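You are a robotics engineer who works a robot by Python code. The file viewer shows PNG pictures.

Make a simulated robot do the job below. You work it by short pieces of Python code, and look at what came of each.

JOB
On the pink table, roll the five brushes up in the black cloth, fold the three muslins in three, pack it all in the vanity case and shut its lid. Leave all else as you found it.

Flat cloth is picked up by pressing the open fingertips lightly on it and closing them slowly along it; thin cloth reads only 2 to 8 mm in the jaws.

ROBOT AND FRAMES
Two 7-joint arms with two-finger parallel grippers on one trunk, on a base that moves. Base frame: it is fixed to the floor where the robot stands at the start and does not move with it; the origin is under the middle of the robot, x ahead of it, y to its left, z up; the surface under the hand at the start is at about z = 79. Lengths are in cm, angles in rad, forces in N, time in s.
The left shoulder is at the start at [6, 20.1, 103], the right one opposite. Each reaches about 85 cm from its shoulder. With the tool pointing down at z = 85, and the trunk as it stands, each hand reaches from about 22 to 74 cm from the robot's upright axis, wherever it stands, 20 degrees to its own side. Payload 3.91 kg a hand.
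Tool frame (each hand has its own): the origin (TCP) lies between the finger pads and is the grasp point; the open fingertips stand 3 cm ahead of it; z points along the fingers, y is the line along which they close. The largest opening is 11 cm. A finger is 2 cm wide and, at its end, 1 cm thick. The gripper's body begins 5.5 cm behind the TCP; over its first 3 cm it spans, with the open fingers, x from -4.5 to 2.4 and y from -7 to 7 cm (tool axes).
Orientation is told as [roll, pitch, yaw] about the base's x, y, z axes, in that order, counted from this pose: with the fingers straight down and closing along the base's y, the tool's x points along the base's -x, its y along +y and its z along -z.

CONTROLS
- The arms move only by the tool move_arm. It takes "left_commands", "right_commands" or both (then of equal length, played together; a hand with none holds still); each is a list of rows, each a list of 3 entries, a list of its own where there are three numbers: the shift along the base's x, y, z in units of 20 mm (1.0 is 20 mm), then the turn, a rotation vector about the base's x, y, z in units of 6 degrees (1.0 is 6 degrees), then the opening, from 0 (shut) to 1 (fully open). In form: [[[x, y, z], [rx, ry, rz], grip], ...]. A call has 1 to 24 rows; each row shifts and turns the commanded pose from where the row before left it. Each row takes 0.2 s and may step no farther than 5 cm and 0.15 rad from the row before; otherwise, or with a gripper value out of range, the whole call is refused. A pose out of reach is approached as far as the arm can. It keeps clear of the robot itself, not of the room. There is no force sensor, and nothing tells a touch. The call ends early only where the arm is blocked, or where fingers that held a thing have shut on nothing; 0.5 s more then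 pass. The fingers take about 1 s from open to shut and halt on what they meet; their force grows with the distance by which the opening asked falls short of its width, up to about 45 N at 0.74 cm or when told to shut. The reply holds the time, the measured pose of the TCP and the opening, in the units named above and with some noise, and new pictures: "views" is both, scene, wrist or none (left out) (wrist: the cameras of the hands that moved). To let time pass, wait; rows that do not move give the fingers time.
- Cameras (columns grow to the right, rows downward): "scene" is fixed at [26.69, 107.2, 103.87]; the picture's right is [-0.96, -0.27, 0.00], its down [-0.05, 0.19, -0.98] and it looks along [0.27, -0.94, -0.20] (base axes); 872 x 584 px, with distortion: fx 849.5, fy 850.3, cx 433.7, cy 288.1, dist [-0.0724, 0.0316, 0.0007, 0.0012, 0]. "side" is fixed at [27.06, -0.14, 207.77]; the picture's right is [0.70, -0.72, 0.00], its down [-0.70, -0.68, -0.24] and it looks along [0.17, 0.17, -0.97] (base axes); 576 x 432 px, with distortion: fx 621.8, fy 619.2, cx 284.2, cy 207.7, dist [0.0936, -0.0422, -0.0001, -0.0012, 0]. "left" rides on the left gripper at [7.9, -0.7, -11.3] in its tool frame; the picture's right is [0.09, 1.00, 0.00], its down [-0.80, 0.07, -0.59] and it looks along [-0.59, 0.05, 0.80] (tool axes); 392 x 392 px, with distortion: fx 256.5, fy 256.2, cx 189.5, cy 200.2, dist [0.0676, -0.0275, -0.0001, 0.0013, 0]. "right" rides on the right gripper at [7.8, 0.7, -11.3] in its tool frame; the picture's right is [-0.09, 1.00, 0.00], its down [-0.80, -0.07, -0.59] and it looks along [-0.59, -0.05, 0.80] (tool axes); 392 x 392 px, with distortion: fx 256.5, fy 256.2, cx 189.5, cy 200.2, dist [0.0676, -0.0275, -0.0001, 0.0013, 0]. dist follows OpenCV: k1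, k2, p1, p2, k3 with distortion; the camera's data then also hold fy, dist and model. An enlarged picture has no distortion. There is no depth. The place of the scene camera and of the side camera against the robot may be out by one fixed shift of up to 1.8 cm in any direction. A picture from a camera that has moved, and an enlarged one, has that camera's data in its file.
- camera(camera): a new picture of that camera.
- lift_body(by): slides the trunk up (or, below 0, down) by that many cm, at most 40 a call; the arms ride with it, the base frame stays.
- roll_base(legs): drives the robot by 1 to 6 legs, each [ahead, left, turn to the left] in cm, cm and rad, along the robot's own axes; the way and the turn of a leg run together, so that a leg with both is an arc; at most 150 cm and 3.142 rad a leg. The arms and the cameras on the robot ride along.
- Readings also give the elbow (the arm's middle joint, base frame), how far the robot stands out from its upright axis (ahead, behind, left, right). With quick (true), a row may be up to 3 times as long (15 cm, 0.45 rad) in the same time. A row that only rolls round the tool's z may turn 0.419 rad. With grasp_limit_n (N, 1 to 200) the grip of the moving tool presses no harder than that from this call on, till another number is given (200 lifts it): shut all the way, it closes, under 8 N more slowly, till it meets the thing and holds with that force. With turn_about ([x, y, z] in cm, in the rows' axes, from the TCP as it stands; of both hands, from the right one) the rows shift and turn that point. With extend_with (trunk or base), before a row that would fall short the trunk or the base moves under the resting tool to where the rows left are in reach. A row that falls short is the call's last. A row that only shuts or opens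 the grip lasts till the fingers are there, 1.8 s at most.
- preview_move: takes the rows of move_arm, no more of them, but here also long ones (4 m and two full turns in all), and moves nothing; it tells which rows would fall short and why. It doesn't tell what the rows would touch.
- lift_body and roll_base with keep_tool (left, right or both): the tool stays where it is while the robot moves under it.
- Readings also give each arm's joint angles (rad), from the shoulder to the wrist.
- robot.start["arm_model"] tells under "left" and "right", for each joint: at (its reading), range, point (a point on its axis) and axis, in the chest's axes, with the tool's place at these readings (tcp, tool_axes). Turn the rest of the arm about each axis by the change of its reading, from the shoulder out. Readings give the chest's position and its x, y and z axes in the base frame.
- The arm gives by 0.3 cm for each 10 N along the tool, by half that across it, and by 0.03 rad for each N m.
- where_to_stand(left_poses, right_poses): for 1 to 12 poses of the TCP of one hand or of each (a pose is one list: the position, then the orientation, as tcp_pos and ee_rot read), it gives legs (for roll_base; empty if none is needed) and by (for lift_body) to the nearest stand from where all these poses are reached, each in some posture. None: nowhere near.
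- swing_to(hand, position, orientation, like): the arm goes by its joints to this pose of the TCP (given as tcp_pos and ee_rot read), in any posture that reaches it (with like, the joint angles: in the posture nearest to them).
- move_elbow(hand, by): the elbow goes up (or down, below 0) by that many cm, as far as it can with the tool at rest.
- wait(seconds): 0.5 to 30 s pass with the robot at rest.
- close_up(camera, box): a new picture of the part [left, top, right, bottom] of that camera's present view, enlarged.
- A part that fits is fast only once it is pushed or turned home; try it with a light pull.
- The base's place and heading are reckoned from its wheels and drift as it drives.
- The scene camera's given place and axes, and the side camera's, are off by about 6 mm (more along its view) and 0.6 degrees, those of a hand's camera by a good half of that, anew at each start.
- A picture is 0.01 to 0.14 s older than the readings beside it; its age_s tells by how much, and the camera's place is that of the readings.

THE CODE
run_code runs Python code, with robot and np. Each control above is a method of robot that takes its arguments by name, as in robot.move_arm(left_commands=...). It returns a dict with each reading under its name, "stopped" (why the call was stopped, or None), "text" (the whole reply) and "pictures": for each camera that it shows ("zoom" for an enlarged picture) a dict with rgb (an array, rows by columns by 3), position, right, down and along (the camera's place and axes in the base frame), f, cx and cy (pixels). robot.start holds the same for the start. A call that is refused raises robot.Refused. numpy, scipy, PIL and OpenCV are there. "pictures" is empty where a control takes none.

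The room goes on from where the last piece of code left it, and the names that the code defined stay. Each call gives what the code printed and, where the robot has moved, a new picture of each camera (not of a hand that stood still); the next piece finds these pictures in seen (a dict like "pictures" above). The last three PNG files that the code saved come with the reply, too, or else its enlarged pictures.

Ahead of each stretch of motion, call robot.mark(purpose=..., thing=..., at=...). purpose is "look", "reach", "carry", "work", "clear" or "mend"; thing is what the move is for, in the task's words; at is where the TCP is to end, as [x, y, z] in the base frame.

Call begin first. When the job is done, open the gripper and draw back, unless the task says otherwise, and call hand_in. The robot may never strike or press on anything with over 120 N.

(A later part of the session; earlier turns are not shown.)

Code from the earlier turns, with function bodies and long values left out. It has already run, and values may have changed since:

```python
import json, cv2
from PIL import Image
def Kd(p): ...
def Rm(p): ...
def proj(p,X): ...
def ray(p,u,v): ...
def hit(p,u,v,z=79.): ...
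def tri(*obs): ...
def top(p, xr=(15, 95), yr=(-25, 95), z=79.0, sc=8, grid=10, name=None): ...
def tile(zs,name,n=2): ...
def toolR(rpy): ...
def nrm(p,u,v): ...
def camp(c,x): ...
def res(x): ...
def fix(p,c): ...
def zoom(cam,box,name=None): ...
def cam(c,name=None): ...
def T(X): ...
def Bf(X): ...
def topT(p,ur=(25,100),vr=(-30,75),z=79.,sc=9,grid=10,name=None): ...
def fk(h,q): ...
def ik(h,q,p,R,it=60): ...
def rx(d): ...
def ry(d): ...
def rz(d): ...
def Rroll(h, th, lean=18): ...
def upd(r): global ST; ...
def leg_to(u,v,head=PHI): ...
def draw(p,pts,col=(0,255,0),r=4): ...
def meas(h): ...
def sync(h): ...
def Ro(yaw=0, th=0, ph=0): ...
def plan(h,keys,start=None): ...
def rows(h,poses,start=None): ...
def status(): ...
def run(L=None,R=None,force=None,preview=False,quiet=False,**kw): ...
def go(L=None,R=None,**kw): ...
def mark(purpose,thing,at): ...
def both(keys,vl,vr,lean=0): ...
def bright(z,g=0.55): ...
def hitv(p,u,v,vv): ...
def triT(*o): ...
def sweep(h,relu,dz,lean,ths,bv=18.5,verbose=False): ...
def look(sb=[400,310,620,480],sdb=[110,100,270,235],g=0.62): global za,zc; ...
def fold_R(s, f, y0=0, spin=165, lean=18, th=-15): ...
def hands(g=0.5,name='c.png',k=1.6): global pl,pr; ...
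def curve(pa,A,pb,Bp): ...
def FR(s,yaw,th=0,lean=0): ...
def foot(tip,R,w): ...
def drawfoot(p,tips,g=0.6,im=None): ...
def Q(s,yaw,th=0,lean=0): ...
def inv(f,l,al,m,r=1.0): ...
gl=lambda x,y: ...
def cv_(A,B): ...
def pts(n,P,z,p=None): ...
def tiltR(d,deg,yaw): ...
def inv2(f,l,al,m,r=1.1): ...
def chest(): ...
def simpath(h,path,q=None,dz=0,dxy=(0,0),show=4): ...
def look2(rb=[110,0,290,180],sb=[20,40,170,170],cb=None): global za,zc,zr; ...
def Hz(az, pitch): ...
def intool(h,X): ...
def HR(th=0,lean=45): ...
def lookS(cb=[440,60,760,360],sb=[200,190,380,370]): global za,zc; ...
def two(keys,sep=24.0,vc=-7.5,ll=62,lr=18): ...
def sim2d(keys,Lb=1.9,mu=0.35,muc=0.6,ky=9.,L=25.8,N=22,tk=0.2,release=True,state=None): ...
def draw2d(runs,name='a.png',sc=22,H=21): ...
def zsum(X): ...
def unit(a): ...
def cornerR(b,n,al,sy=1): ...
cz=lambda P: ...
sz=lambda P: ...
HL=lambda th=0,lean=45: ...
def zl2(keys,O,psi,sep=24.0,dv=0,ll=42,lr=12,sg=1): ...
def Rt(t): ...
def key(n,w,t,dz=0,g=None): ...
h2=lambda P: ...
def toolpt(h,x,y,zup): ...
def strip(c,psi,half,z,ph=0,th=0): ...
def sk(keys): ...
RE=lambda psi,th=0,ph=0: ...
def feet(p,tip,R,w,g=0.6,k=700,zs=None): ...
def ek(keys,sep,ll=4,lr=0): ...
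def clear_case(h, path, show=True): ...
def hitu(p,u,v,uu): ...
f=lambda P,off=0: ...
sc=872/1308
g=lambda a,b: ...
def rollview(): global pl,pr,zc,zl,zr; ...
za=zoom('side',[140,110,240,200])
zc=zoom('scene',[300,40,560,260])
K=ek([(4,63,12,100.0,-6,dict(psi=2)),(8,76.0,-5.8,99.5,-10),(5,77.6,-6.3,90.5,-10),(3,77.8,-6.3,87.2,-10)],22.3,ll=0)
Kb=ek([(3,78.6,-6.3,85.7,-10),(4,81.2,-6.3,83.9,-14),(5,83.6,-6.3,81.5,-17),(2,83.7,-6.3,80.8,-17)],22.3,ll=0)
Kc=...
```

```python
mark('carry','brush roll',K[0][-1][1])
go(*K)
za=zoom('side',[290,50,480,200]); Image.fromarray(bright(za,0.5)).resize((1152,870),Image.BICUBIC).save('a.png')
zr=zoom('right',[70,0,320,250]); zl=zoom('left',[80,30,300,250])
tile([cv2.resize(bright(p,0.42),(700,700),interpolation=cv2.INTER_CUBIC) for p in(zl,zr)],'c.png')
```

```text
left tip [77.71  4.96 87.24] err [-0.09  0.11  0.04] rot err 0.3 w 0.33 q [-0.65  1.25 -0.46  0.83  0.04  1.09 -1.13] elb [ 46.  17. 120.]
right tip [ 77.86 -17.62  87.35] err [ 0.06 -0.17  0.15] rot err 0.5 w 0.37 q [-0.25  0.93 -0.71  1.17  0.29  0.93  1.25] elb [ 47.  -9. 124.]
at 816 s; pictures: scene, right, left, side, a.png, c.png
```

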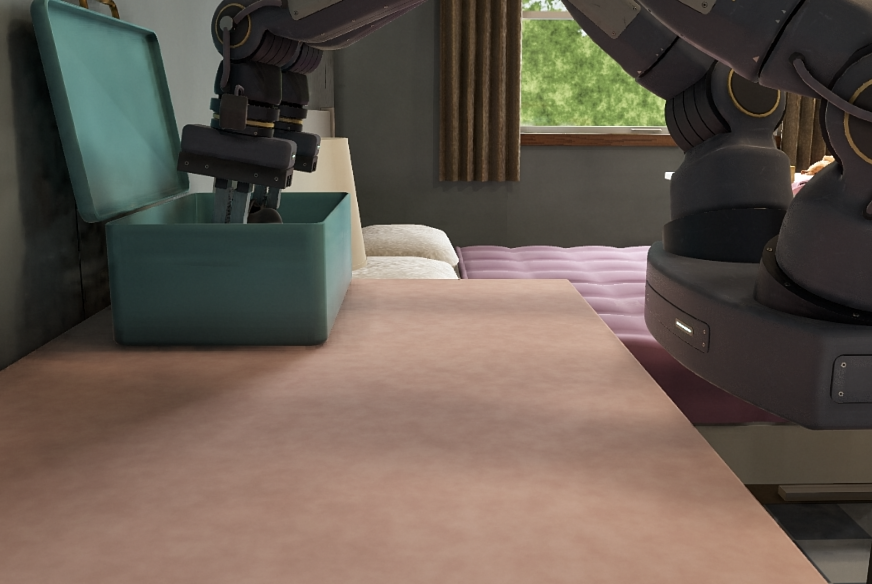

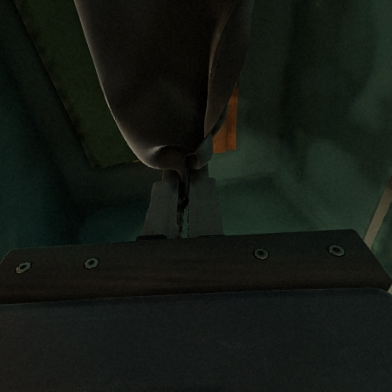

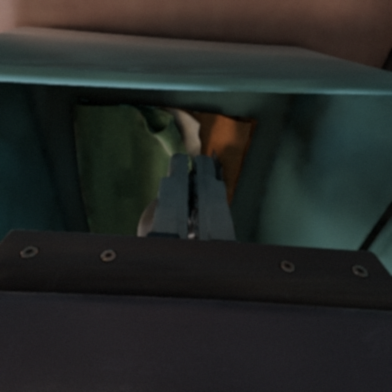

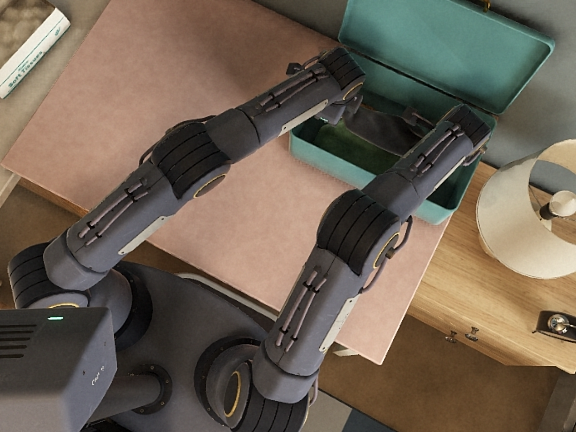

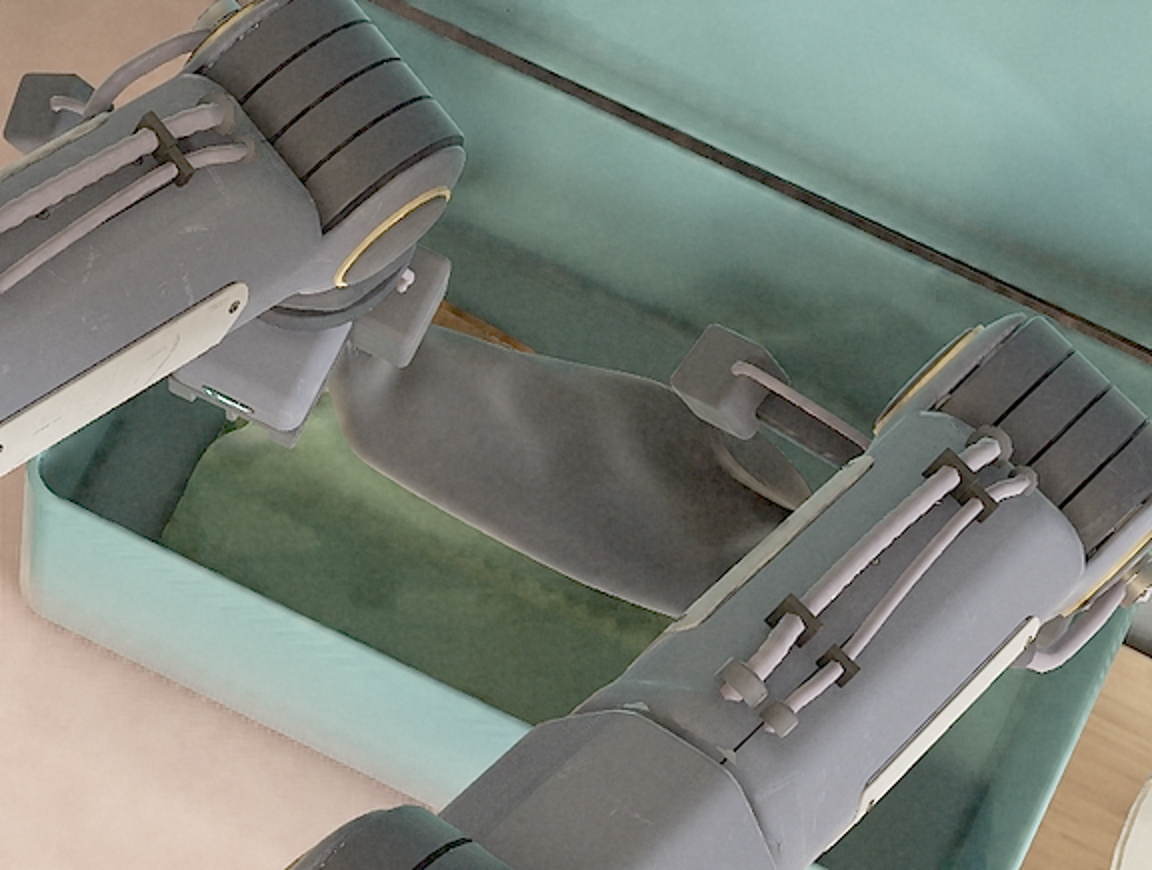

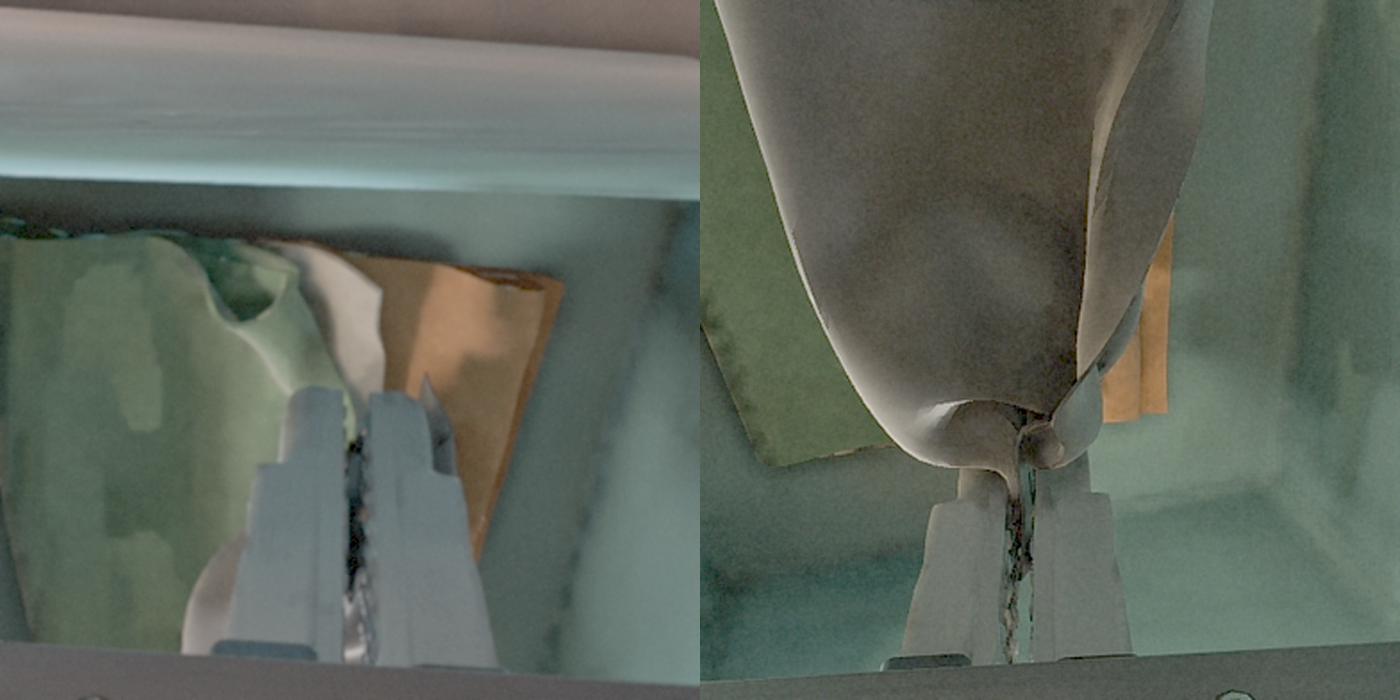

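```python
Kb=ek([(3,78.6,-6.3,85.7,-10),(4,81.2,-6.3,83.9,-14),(6,83.5,-6.3,81.3,-17)],22.3,ll=0)
mark('carry','brush roll',Kb[0][-1][1])
go(*Kb)
za=zoom('side',[290,50,480,200]); Image.fromarray(bright(za,0.45)).resize((1152,870),Image.BICUBIC).save('a.png')
zr=zoom('right',[70,0,320,250]); zl=zoom('left',[80,30,300,250])
tile([cv2.resize(bright(p,0.4),(700,700),interpolation=cv2.INTER_CUBIC) for p in(zl,zr)],'c.png')
zc=zoom('scene',[60,110,360,320]); Image.fromarray(bright(zc,0.6)).save('b.png')
```

```text
left tip [83.47  4.95 81.35] err [-0.03  0.1   0.05] rot err 0.2 w 0.33 q [-0.56  1.44 -0.47  0.62  0.02  0.99 -1.12] elb [ 49.  16. 113.]
right tip [ 83.56 -17.63  81.33] err [ 0.06 -0.18  0.03] rot err 0.2 w 0.37 q [-0.14  1.1  -0.64  1.02  0.36  0.78  1.23] elb [ 50. -10. 119.]
at 820 s; pictures: scene, right, left, side, a.png, c.png, b.png
```

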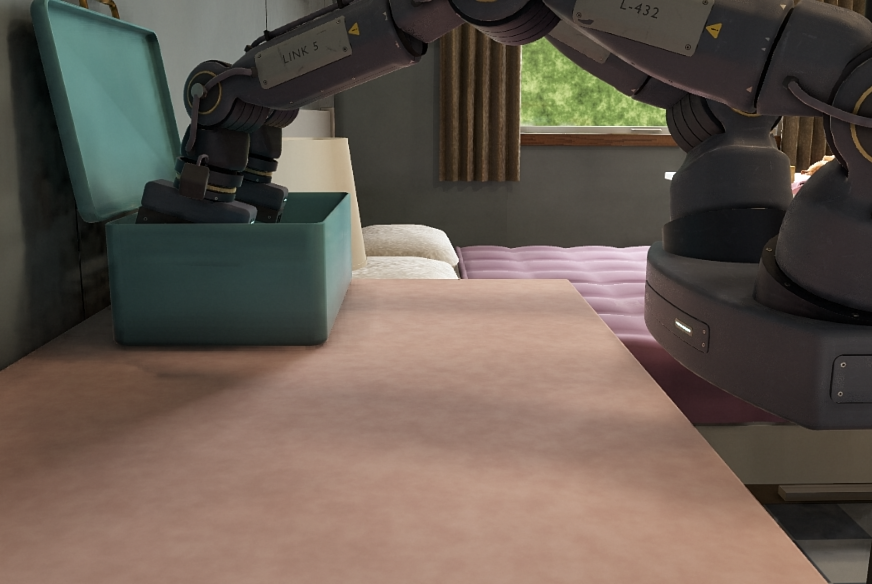

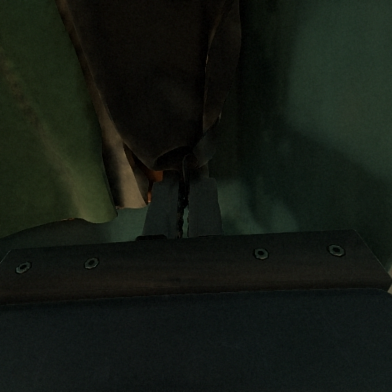

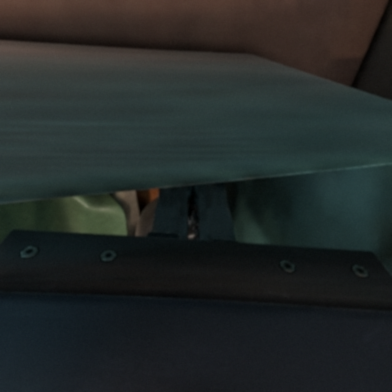

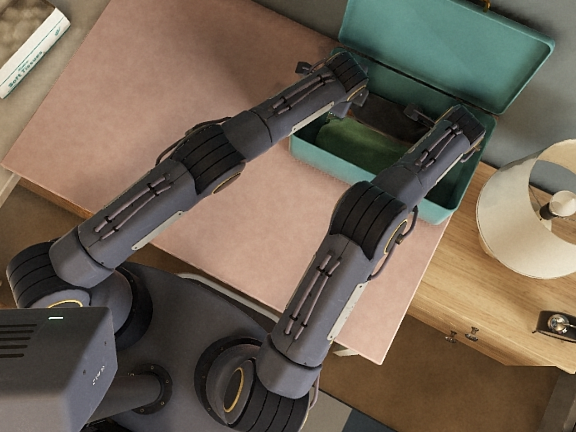

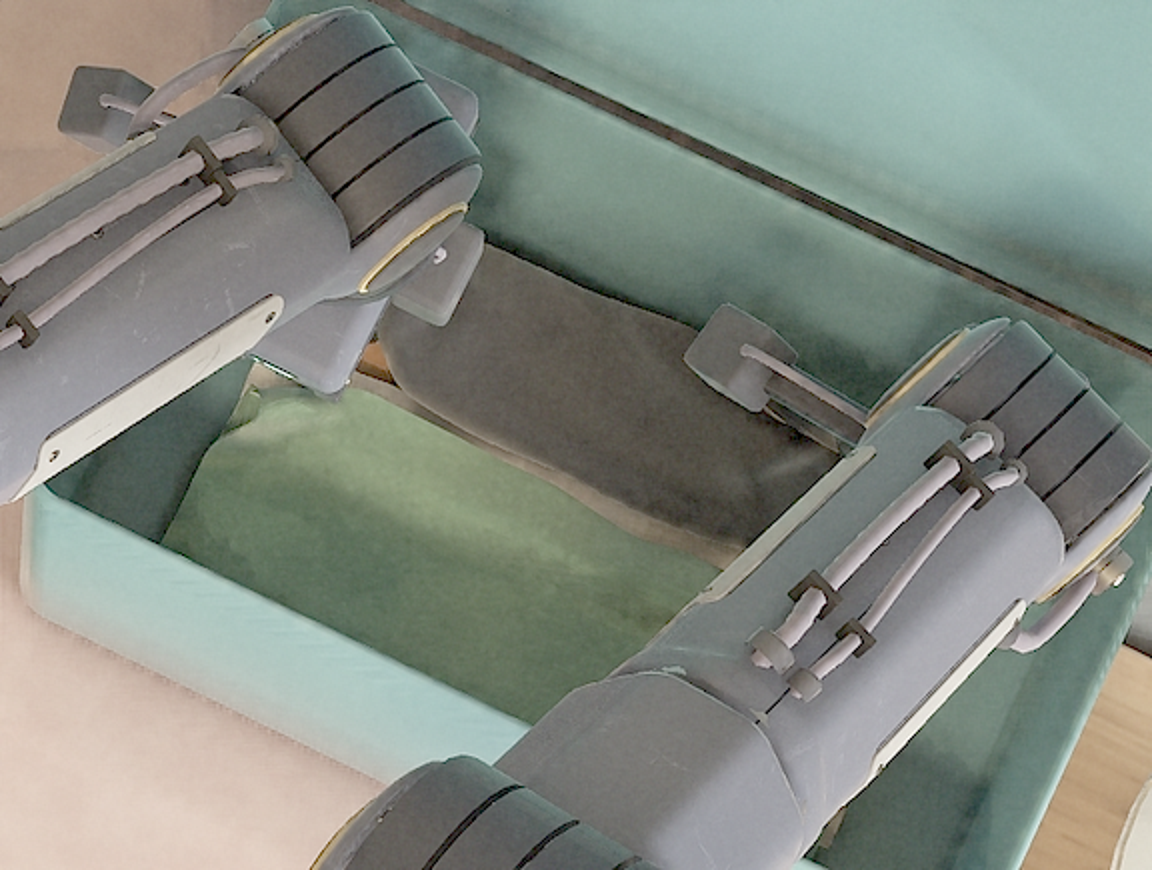

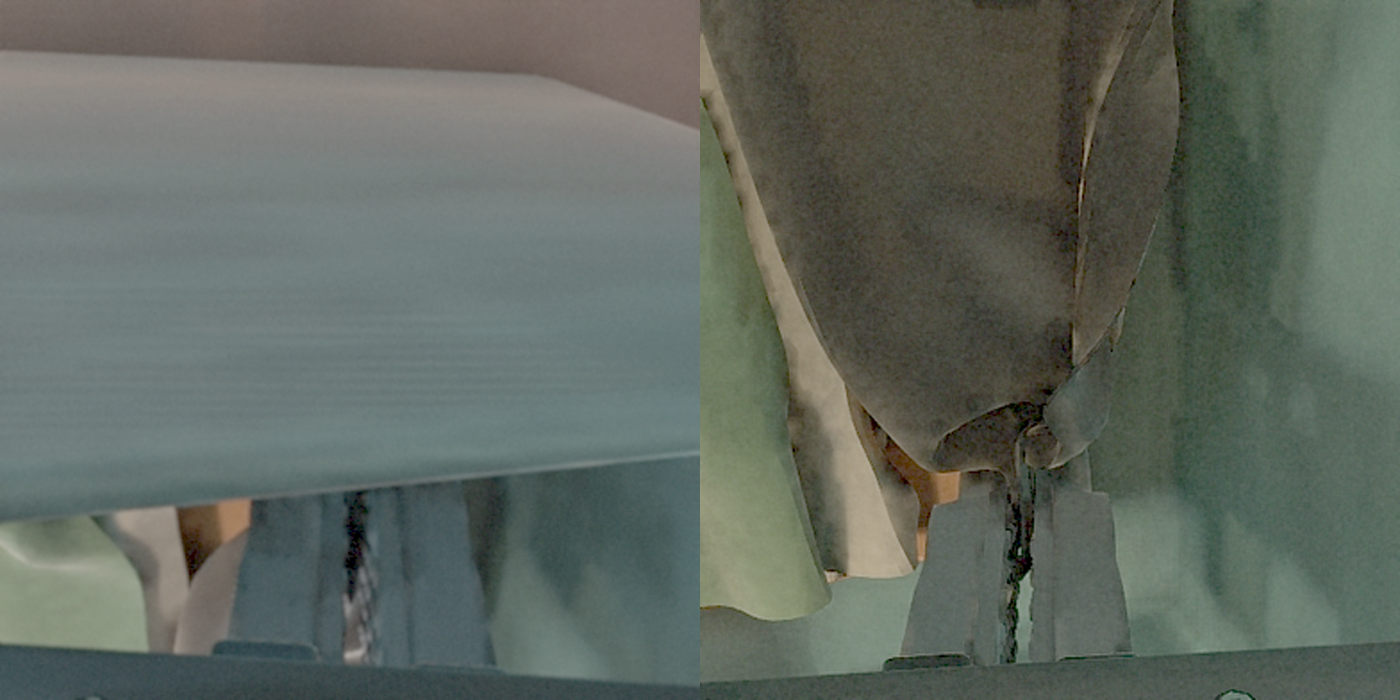

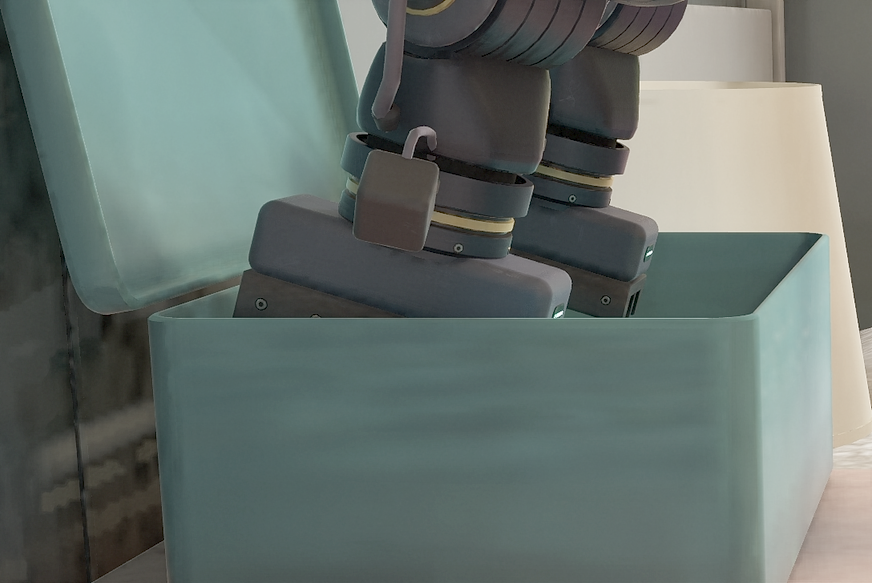

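```python
Kc=ek([(2,83.6,-6.3,80.7,-17),(6,83.6,-6.3,80.7,-17,dict(g=3.6)),(4,82.5,-6.3,85.5,-17,dict(g=3.9,sep=23.2)),(4,79.5,-6.3,95.5,-15,dict(g=3.9,sep=23.2))],22.3,ll=0)
for h,i in(('left',0),('right',1)):
    c=clear_case(h,plan(h,Kc[i])); assert c.min()>0.9
mark('clear','brush roll',Kc[0][-1][1])
go(*Kc)
za=zoom('side',[290,50,480,200]); Image.fromarray(bright(za,0.45)).resize((1152,870),Image.BICUBIC).save('a.png')
zr=zoom('right',[60,0,280,200]); zl=zoom('left',[70,40,280,240])
tile([cv2.resize(bright(p,0.42),(700,700),interpolation=cv2.INTER_CUBIC) for p in(zl,zr)],'c.png')
```

```text
left clearance front/back/left/right/lid [ 6.7  1.2  1.  24.2  2.2] rows [1 1 1 0 9]
right clearance front/back/left/right/lid [ 6.7  1.2 17.8  1.6  2.2] rows [1 1 1 9 9]
left tip [79.46  5.34 95.57] err [-0.04  0.04  0.07] rot err 0.2 w 3.92 q [-0.68  1.17 -0.49  0.74  0.02  1.19 -1.14] elb [ 45.  18. 122.]
right tip [ 79.51 -18.06  95.59] err [ 0.01 -0.16  0.09] rot err 0.3 w 3.87 q [-0.29  0.83 -0.72  1.1   0.26  1.02  1.27] elb [ 44. -10. 127.]
at 829 s; pictures: scene, right, left, side, a.png, c.png
```

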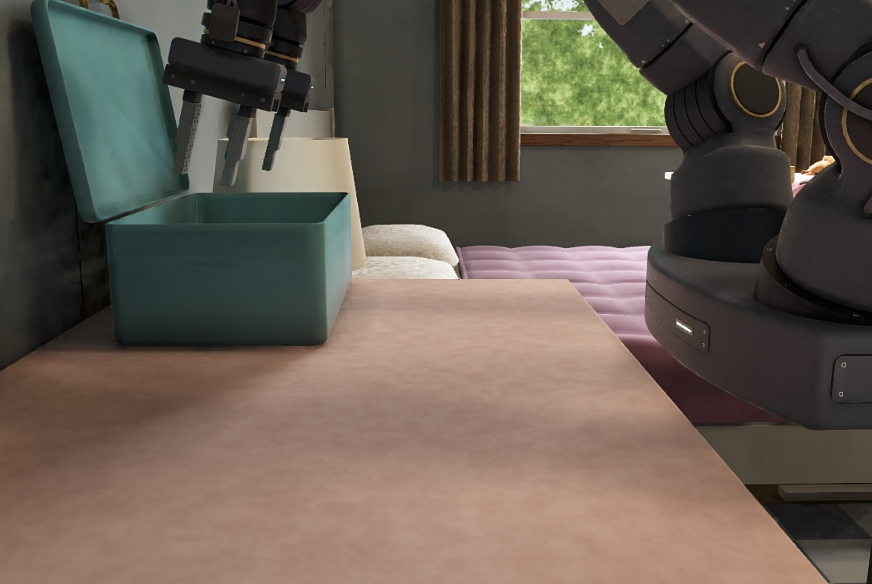

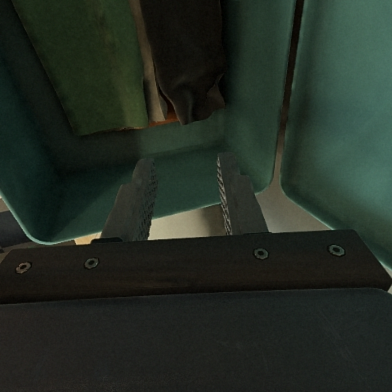

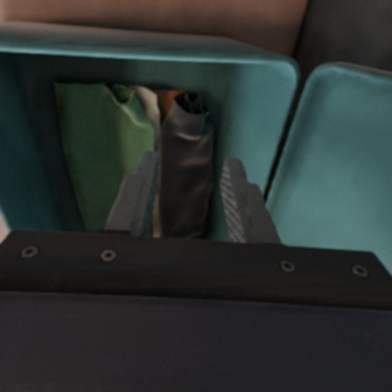

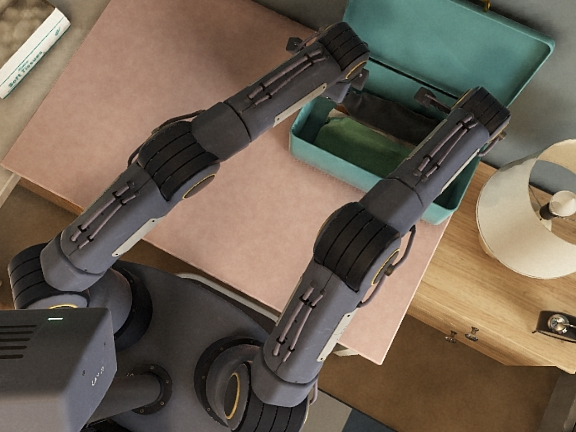

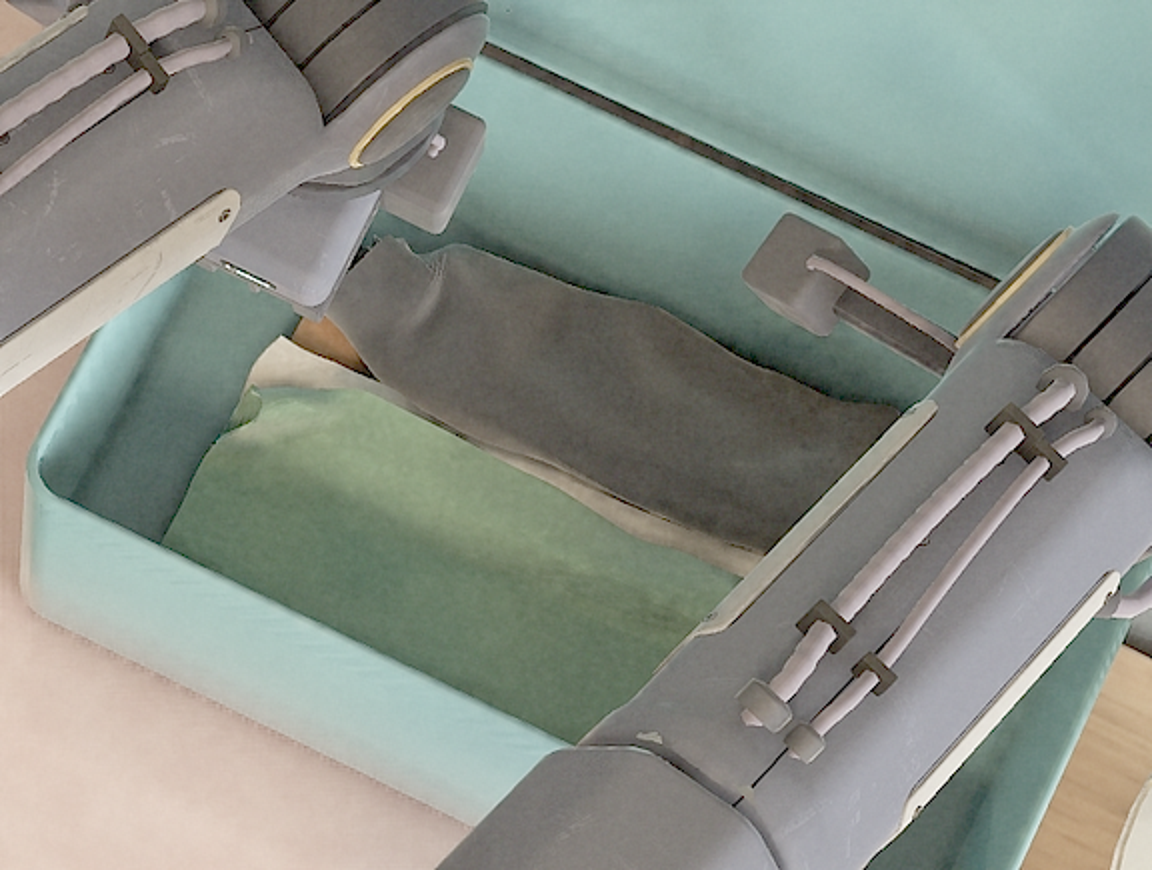

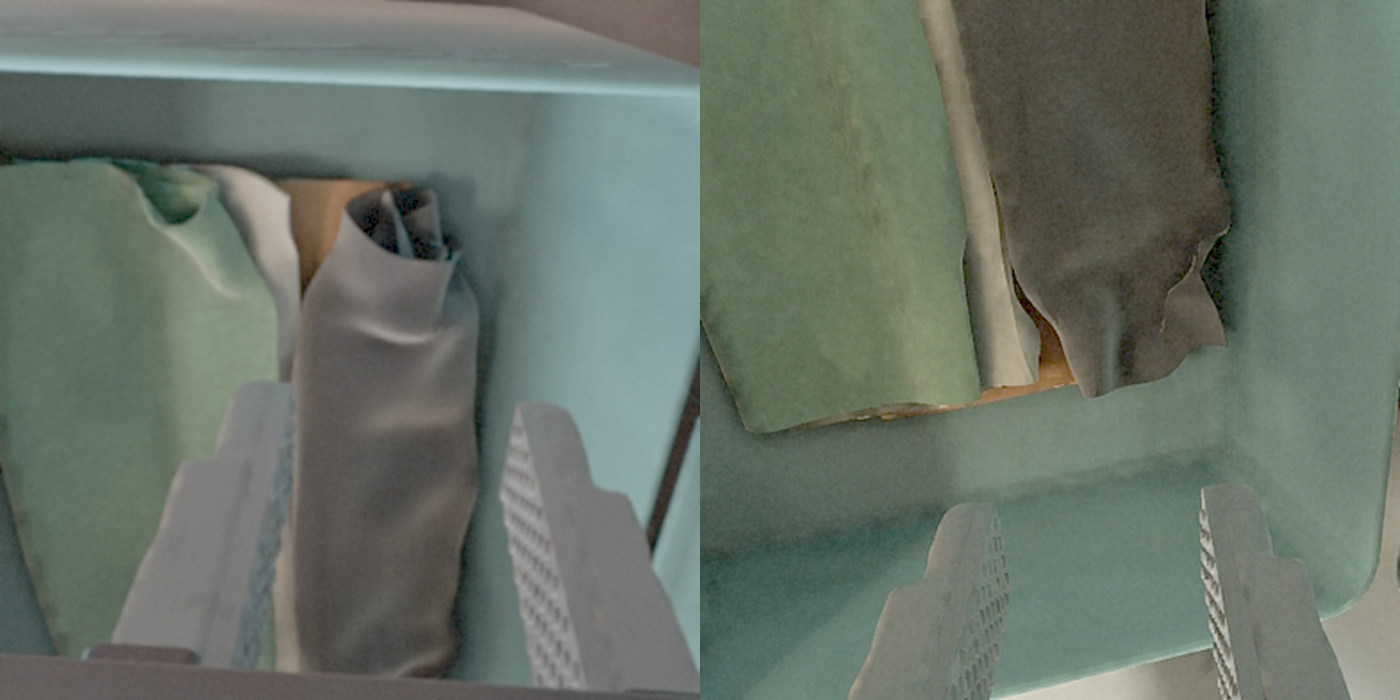

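```python
za=zoom('side',[455,0,565,83]); Image.fromarray(bright(za,0.8)).resize((1152,870),Image.BICUBIC).save('a.png')
zc=zoom('scene',[20,0,170,100]); Image.fromarray(bright(zc,0.7)).resize((1308,876),Image.BICUBIC).save('b.png')
zc2=zoom('scene',[60,170,210,270]); Image.fromarray(bright(zc2,0.6)).resize((1308,876),Image.BICUBIC).save('c.png')
print(za['rgb'].shape,zc['rgb'].shape)
```

```text
(435, 576, 3) (583, 872, 3)
at 829 s; pictures: a.png, b.png, c.png
```

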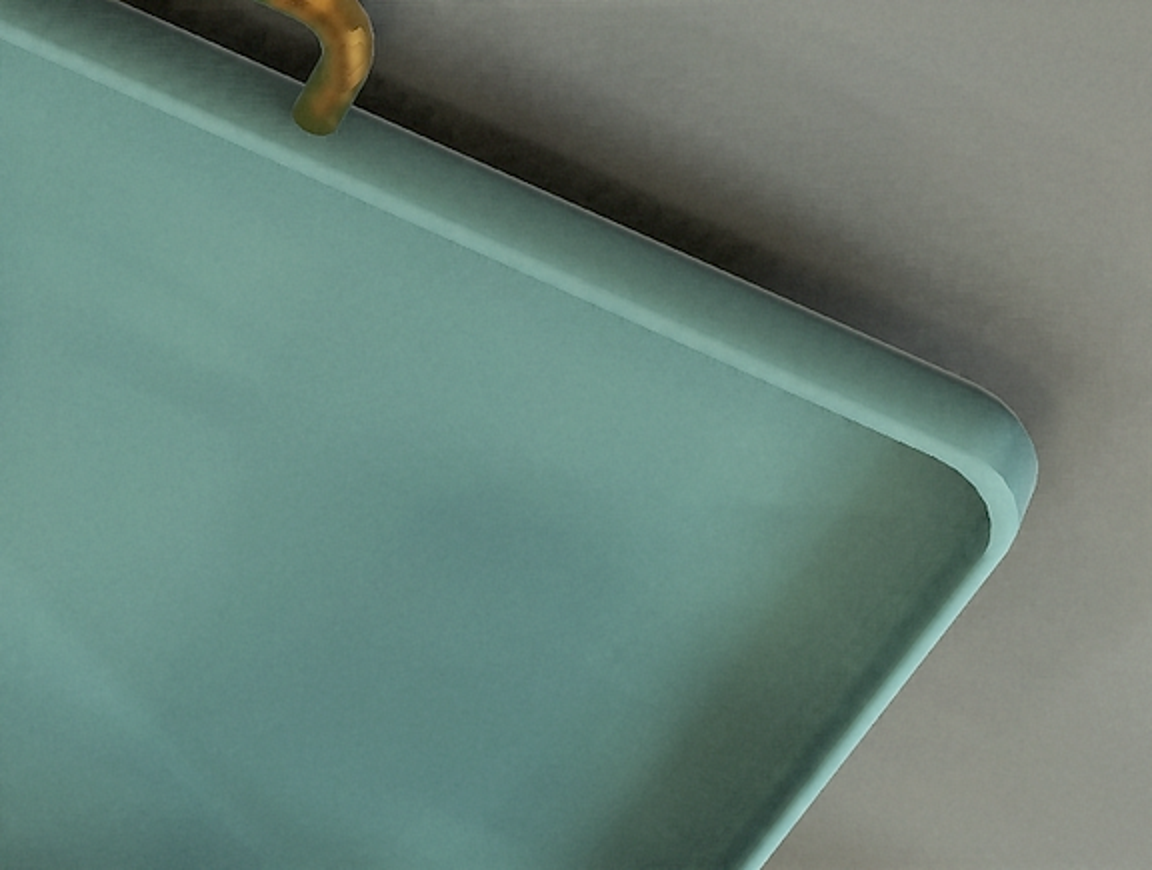

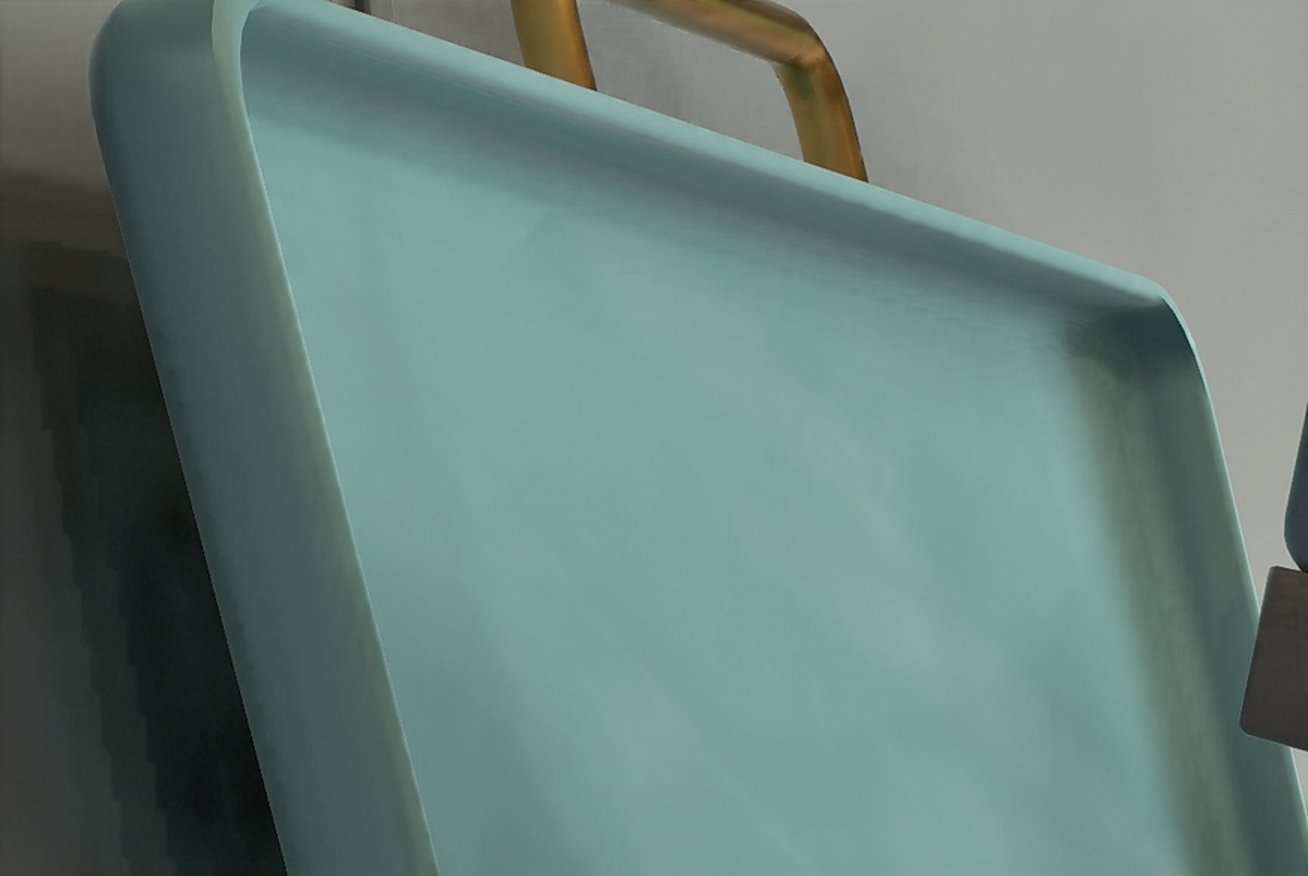

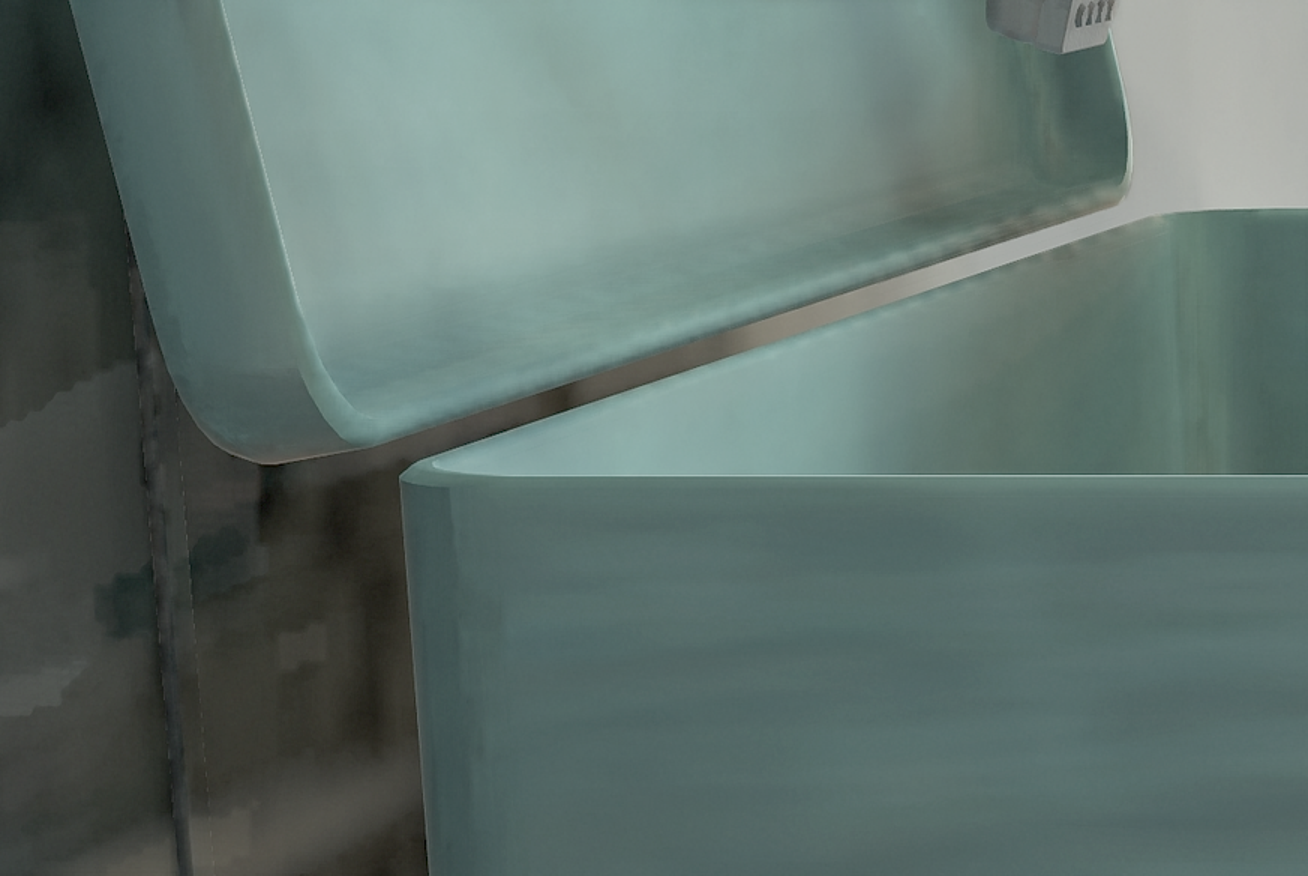

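```python
print('handle right bend',triT((za,345/2,28/2),(zc,*g(800,42))))
print('handle right foot',[hitv(za,316/2,118/2,v).round(2) for v in(-10.5,-11,-11.5)])
print('lid top right corner(rim face)',triT((za,1000/2,485/2),(zc,*g(1175,308))))
L=[hitv(zc,*g(*q),11.1).round(2) for q in[(215,60),(300,360),(438,870)]]+[hitv(zc2,*g(*q),11.1).round(2) for q in[(222,2),(296,300)]]; print('left rim face edge',L)
Lo=[hitv(zc,*g(*q),11.1).round(2) for q in[(92,100),(288,872)]]+[hitv(zc2,*g(*q),11.1).round(2) for q in[(72,2),(165,350)]]; print('left outer edge',Lo)
print('lid bottom edge',[hitv(zc2,*g(*q),9.3).round(2) for q in[(365,445),(275,463)]],'case back rim',hitv(zc2,*g(415,466),9.3).round(2),hitv(zc2,*g(1160,215),-22.7).round(2),'left rim',hitv(zc2,*g(800,477),11.1).round(2))
print('lid bottom right',hitv(zc2,*g(1115,205),-22.7).round(2))
print('top edge', [hitv(zc,*g(*q),v).round(2) for q,v in[((1150,282),-22.7)]])
for v in(-1.5,-2.2,-3): print('left post',v,hitv(zc,*g(560,70),v).round(2),hitv(zc,*g(545,2),v).round(2))
for v in(-10.5,-11.2): print('right post',v,hitv(zc,*g(835,165),v).round(2),hitv(zc,*g(820,90),v).round(2))
print('bar',[hitv(zc,*g(*q),v).round(2) for q,v in[((690,5),-6.7),((780,30),-9.8)]])
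print('post diam px->cm', (865-805)*sc/zc['f']*np.linalg.norm(T(zc['position'])-[95,-11,115]))
```

```text
handle right bend (array([ 93.8 , -11.34, 115.21]), [0.25, 0.25])
handle right foot [array([ 66.3 , -10.5 , 150.95]), array([ 77.49, -11.  , 135.29]), array([ 88.67, -11.5 , 119.63])]
lid top right corner(rim face) (array([ 92.7 , -23.83, 112.86]), [0.13, 0.13])
left rim face edge [array([ 92.53,  11.1 , 112.26]), array([ 91.88,  11.1 , 109.05]), array([ 90.81,  11.1 , 103.46]), array([89.66, 11.1 , 96.92]), array([89.09, 11.1 , 93.53])]
left outer edge [array([ 93.93,  11.1 , 111.83]), array([ 92.52,  11.1 , 103.44]), array([91.35, 11.1 , 96.92]), array([90.63, 11.1 , 92.96])]
lid bottom edge [array([89.13,  9.3 , 91.64]), array([90.2 ,  9.3 , 91.43])] case back rim [88.56  9.3  91.4 ] [ 88.39 -22.7   91.51] left rim [83.47 11.1  91.49]
lid bottom right [ 89.11 -22.7   91.67]
top edge [array([ 92.84, -22.7 , 113.22])]
left post -1.5 [ 93.61  -1.5  113.74] [ 93.74  -1.5  114.57]
left post -2.2 [ 93.89  -2.2  113.83] [ 94.01  -2.2  114.66]
left post -3 [ 94.2   -3.   113.93] [ 94.32  -3.   114.77]
right post -10.5 [ 93.36 -10.5  113.6 ] [ 93.49 -10.5  114.61]
right post -11.2 [ 93.61 -11.2  113.68] [ 93.74 -11.2  114.69]
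bar [array([ 93.82,  -6.7 , 115.23]), array([ 93.74,  -9.8 , 115.32])]
post diam px->cm 0.9552992809060766
at 829 s; pictures: none, as the robot has not moved
```

```python
print([ (j.get('range') if isinstance(j,dict) else j) for j in (robot.start['arm_model']['right']['joints'] if 'joints' in robot.start['arm_model']['right'] else [])], list(robot.start['arm_model']['right'].keys()))
H=np.array([88.75,91.45]); rb=24.4; vb=-6.7
def barpose(phi,al,p=1.0,H=H,rb=rb,up=0):
    b=H+rb*np.array([-np.cos(np.radians(phi)),np.sin(np.radians(phi))]); a=np.radians(al)
    t=b+p*np.array([np.cos(a),-np.sin(a)])+up*np.array([np.sin(a),np.cos(a)])
    return [t[0],vb,t[1]],RE(0,al-90)
KR=[(5,[78,-14,106],RE(0,-45),2.5),(5,*barpose(102.2,18,-6.0,up=0.6),2.6)]
KL=[(4,[70,15,101],RE(0,-10),5),(6,[54,32,100],RE(0,0),8)]
arc=[(3,*barpose(102.2,18,1.0),1.0)]+[(2,*barpose(ph,al),0) for ph,al in[(92,16),(80,15),(68,17),(56,22),(44,28),(32,34),(20,39),(10,42),(3,43)]]
simpath('right',plan('right',KR+arc),show=2); simpath('left',plan('left',KL),show=4)
for h,k in(('left',KL),('right',KR)): clear_case(h,plan(h,k))
go(KL,KR+arc,preview=True)
```

```text
[] ['at', 'range', 'point', 'axis', 'slides', 'tcp', 'tool_axes']
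1 [ 79. -17.  99.] q [-0.48  0.64 -0.78  1.37  0.21  0.75  1.3 ] e 0.000 elb [ 40. -11. 131.] wr [ 68. -17. 120.]
3 [ 78. -15. 104.] q [-0.65  0.5  -0.84  1.55  0.16  0.52  1.34] e 0.000 elb [ 35. -11. 134.] wr [ 63. -15. 122.]
5 [ 79. -13. 109.] q [-0.83  0.44 -0.93  1.63  0.11  0.33  1.42] e 0.000 elb [ 32. -11. 135.] wr [ 61. -13. 124.]
7 [ 83.  -9. 115.] q [-0.88  0.52 -0.95  1.51  0.13  0.23  1.5 ] e 0.000 elb [ 33.  -8. 134.] wr [ 63.  -9. 126.]
9 [ 88.  -7. 118.] q [-0.79  0.63 -0.87  1.38  0.17  0.06  1.51] e 0.000 elb [ 36.  -7. 133.] wr [ 66.  -7. 125.]
11 [ 94.  -7. 116.] q [-0.6   0.76 -0.74  1.18  0.18  0.09  1.5 ] e 0.000 elb [ 41.  -7. 130.] wr [ 71.  -7. 123.]
13 [ 93.  -7. 115.] q [-0.61  0.75 -0.73  1.22  0.18  0.04  1.5 ] e 0.000 elb [ 41.  -7. 130.] wr [ 71.  -7. 122.]
15 [ 88.  -7. 115.] q [-0.76  0.63 -0.82  1.48  0.18 -0.09  1.49] e 0.000 elb [ 36.  -7. 133.] wr [ 65.  -7. 122.]
17 [ 83.  -7. 115.] q [-0.93  0.54 -0.95  1.68  0.2  -0.16  1.46] e 0.000 elb [ 32.  -7. 134.] wr [ 60.  -7. 121.]
19 [ 78.  -7. 113.] q [-1.12  0.49 -1.1   1.85  0.23 -0.16  1.42] e 0.000 elb [ 29.  -7. 135.] wr [ 56.  -7. 121.]
21 [ 74.  -7. 110.] q [-1.29  0.46 -1.25  1.98  0.27 -0.11  1.4 ] e 0.000 elb [ 26.  -7. 136.] wr [ 53.  -7. 120.]
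23 [ 70.  -7. 106.] q [-1.38  0.46 -1.32  2.08  0.28 -0.07  1.4 ] e 0.000 elb [ 25.  -7. 136.] wr [ 50.  -7. 118.]
25 [ 68.  -7. 101.] q [-1.35  0.46 -1.28  2.17  0.28 -0.08  1.4 ] e 0.000 elb [ 25.  -7. 136.] wr [ 49.  -7. 115.]
27 [66. -7. 97.] q [-1.2   0.47 -1.13  2.24  0.27 -0.14  1.42] e 0.000 elb [ 27.  -7. 136.] wr [ 48.  -7. 112.]
29 [65. -7. 93.] q [-1.02  0.51 -0.95  2.27  0.24 -0.24  1.45] e 0.000 elb [ 30.  -8. 135.] wr [ 48.  -7. 109.]
30 [65. -7. 92.] q [-0.96  0.53 -0.9   2.28  0.22 -0.27  1.47] e 0.000 elb [ 32.  -8. 135.] wr [ 48.  -7. 108.]
3 [ 70.  15. 101.] q [-0.78  0.7  -0.55  1.31 -0.04  1.14 -1.24] e 0.000 elb [ 37.  24. 132.] wr [ 66.  15. 124.]
7 [ 58.  28. 100.] q [-0.81  0.29 -0.66  1.78 -0.19  1.12 -1.34] e 0.000 elb [ 29.  34. 136.] wr [ 57.  28. 124.]
9 [ 54.  32. 100.] q [-0.79  0.17 -0.71  1.87 -0.25  1.17 -1.38] e 0.000 elb [ 26.  37. 136.] wr [ 54.  32. 123.]
left clearance front/back/left/right/lid [ 8.1  9.2  5.2 30.   8.6] rows [1 0 0 0 0]
right clearance front/back/left/right/lid [10.3  8.8 24.4  7.   7.3] rows [0 0 0 0 8]
left rows 31 max step 4.59 0.029
right rows 31 max step 4.10 0.105
every row is in reach
at 829 s; pictures: scene, side
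```

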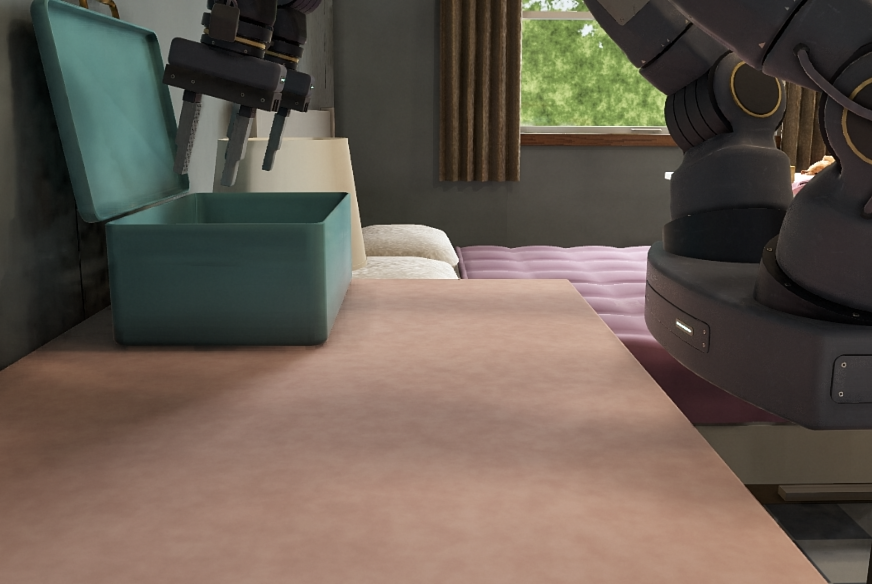

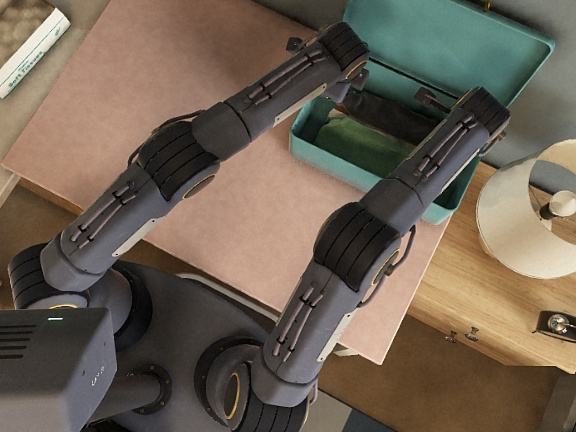

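```python
status()
print(H, rb, vb)
print(KL); print(KR)
p=robot.camera(camera='scene'); 
from PIL import Image
Image.fromarray(p['pictures']['scene']['rgb']).save('s.png')
p2=robot.camera(camera='side'); Image.fromarray(p2['pictures']['side']['rgb']).save('sd.png')
```

```text
left tip [79.46  5.34 95.57] err [-0.04  0.04  0.07] rot err 0.2 w 3.92 q [-0.68  1.17 -0.49  0.74  0.02  1.19 -1.14] elb [ 45.  18. 122.]
right tip [ 79.51 -18.06  95.59] err [ 0.01 -0.16  0.09] rot err 0.3 w 3.87 q [-0.29  0.83 -0.72  1.1   0.26  1.02  1.27] elb [ 44. -10. 127.]
[88.75 91.45] 24.4 -6.7
[(4, [70, 15, 101], array([[-0.  ,  0.98,  0.17],
       [ 1.  ,  0.  ,  0.  ],
       [-0.  ,  0.17, -0.98]]), 5), (6, [54, 32, 100], array([[-0.,  1.,  0.],
       [ 1.,  0.,  0.],
       [ 0.,  0., -1.]]), 8)]
[(5, [78, -14, 106], array([[-0.  ,  0.71,  0.71],
       [ 1.  ,  0.  ,  0.  ],
       [-0.  ,  0.71, -0.71]]), 2.5), (5, [np.float64(88.38539613236553), -6.7, np.float64(117.72368369660751)], array([[-0.  ,  0.31,  0.95],
       [ 1.  ,  0.  ,  0.  ],
       [-0.  ,  0.95, -0.31]]), 2.6)]
at 829 s; pictures: s.png, sd.png
```

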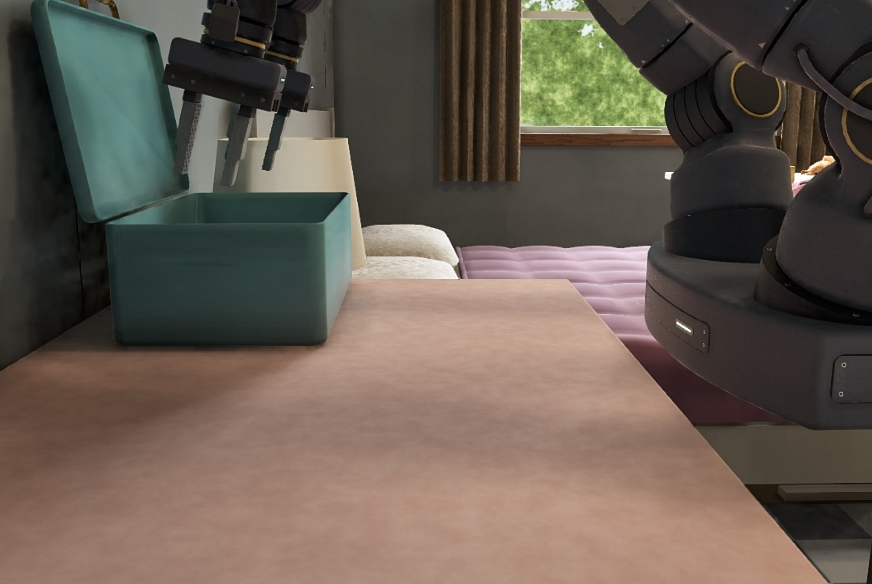

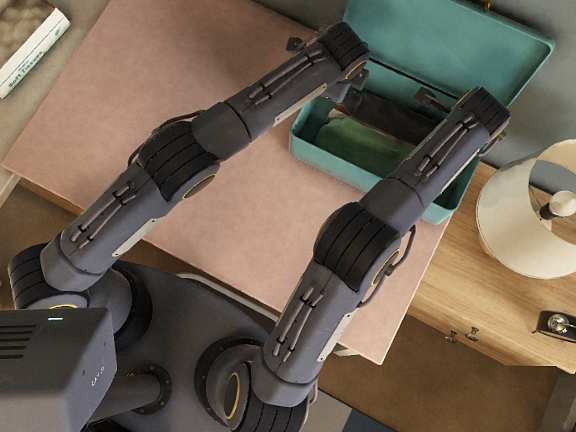

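```python
mark('reach','vanity case lid handle',barpose(102.2,18,-6.0,up=0.6)[0])
r=go(KL,KR)
status()
z=zoom('right',[60,60,330,330]); Image.fromarray(bright(z,0.8)).save('a.png')
z2=zoom('scene',[0,0,200,130]); Image.fromarray(bright(z2,0.8)).save('b.png')
```

```text
left tip [ 53.99  32.11 100.09] err [-0.01  0.11  0.09] rot err 0.3 w 8.02 q [-0.77  0.22 -0.67  1.85 -0.24  1.16 -1.37] elb [ 26.  38. 136.]
right tip [ 88.42  -6.88 117.79] err [ 0.03 -0.18  0.06] rot err 0.3 w 2.47 q [-0.69  0.63 -0.78  1.37  0.24  0.04  1.41] elb [ 36.  -6. 133.]
left tip [ 53.99  32.11 100.09] err [-0.01  0.11  0.09] rot err 0.3 w 8.02 q [-0.77  0.22 -0.67  1.85 -0.24  1.16 -1.37] elb [ 26.  38. 136.]
right tip [ 88.42  -6.88 117.79] err [ 0.03 -0.18  0.06] rot err 0.3 w 2.47 q [-0.69  0.63 -0.78  1.37  0.24  0.04  1.41] elb [ 36.  -6. 133.]
at 832 s; pictures: scene, right, left, side, a.png, b.png
```

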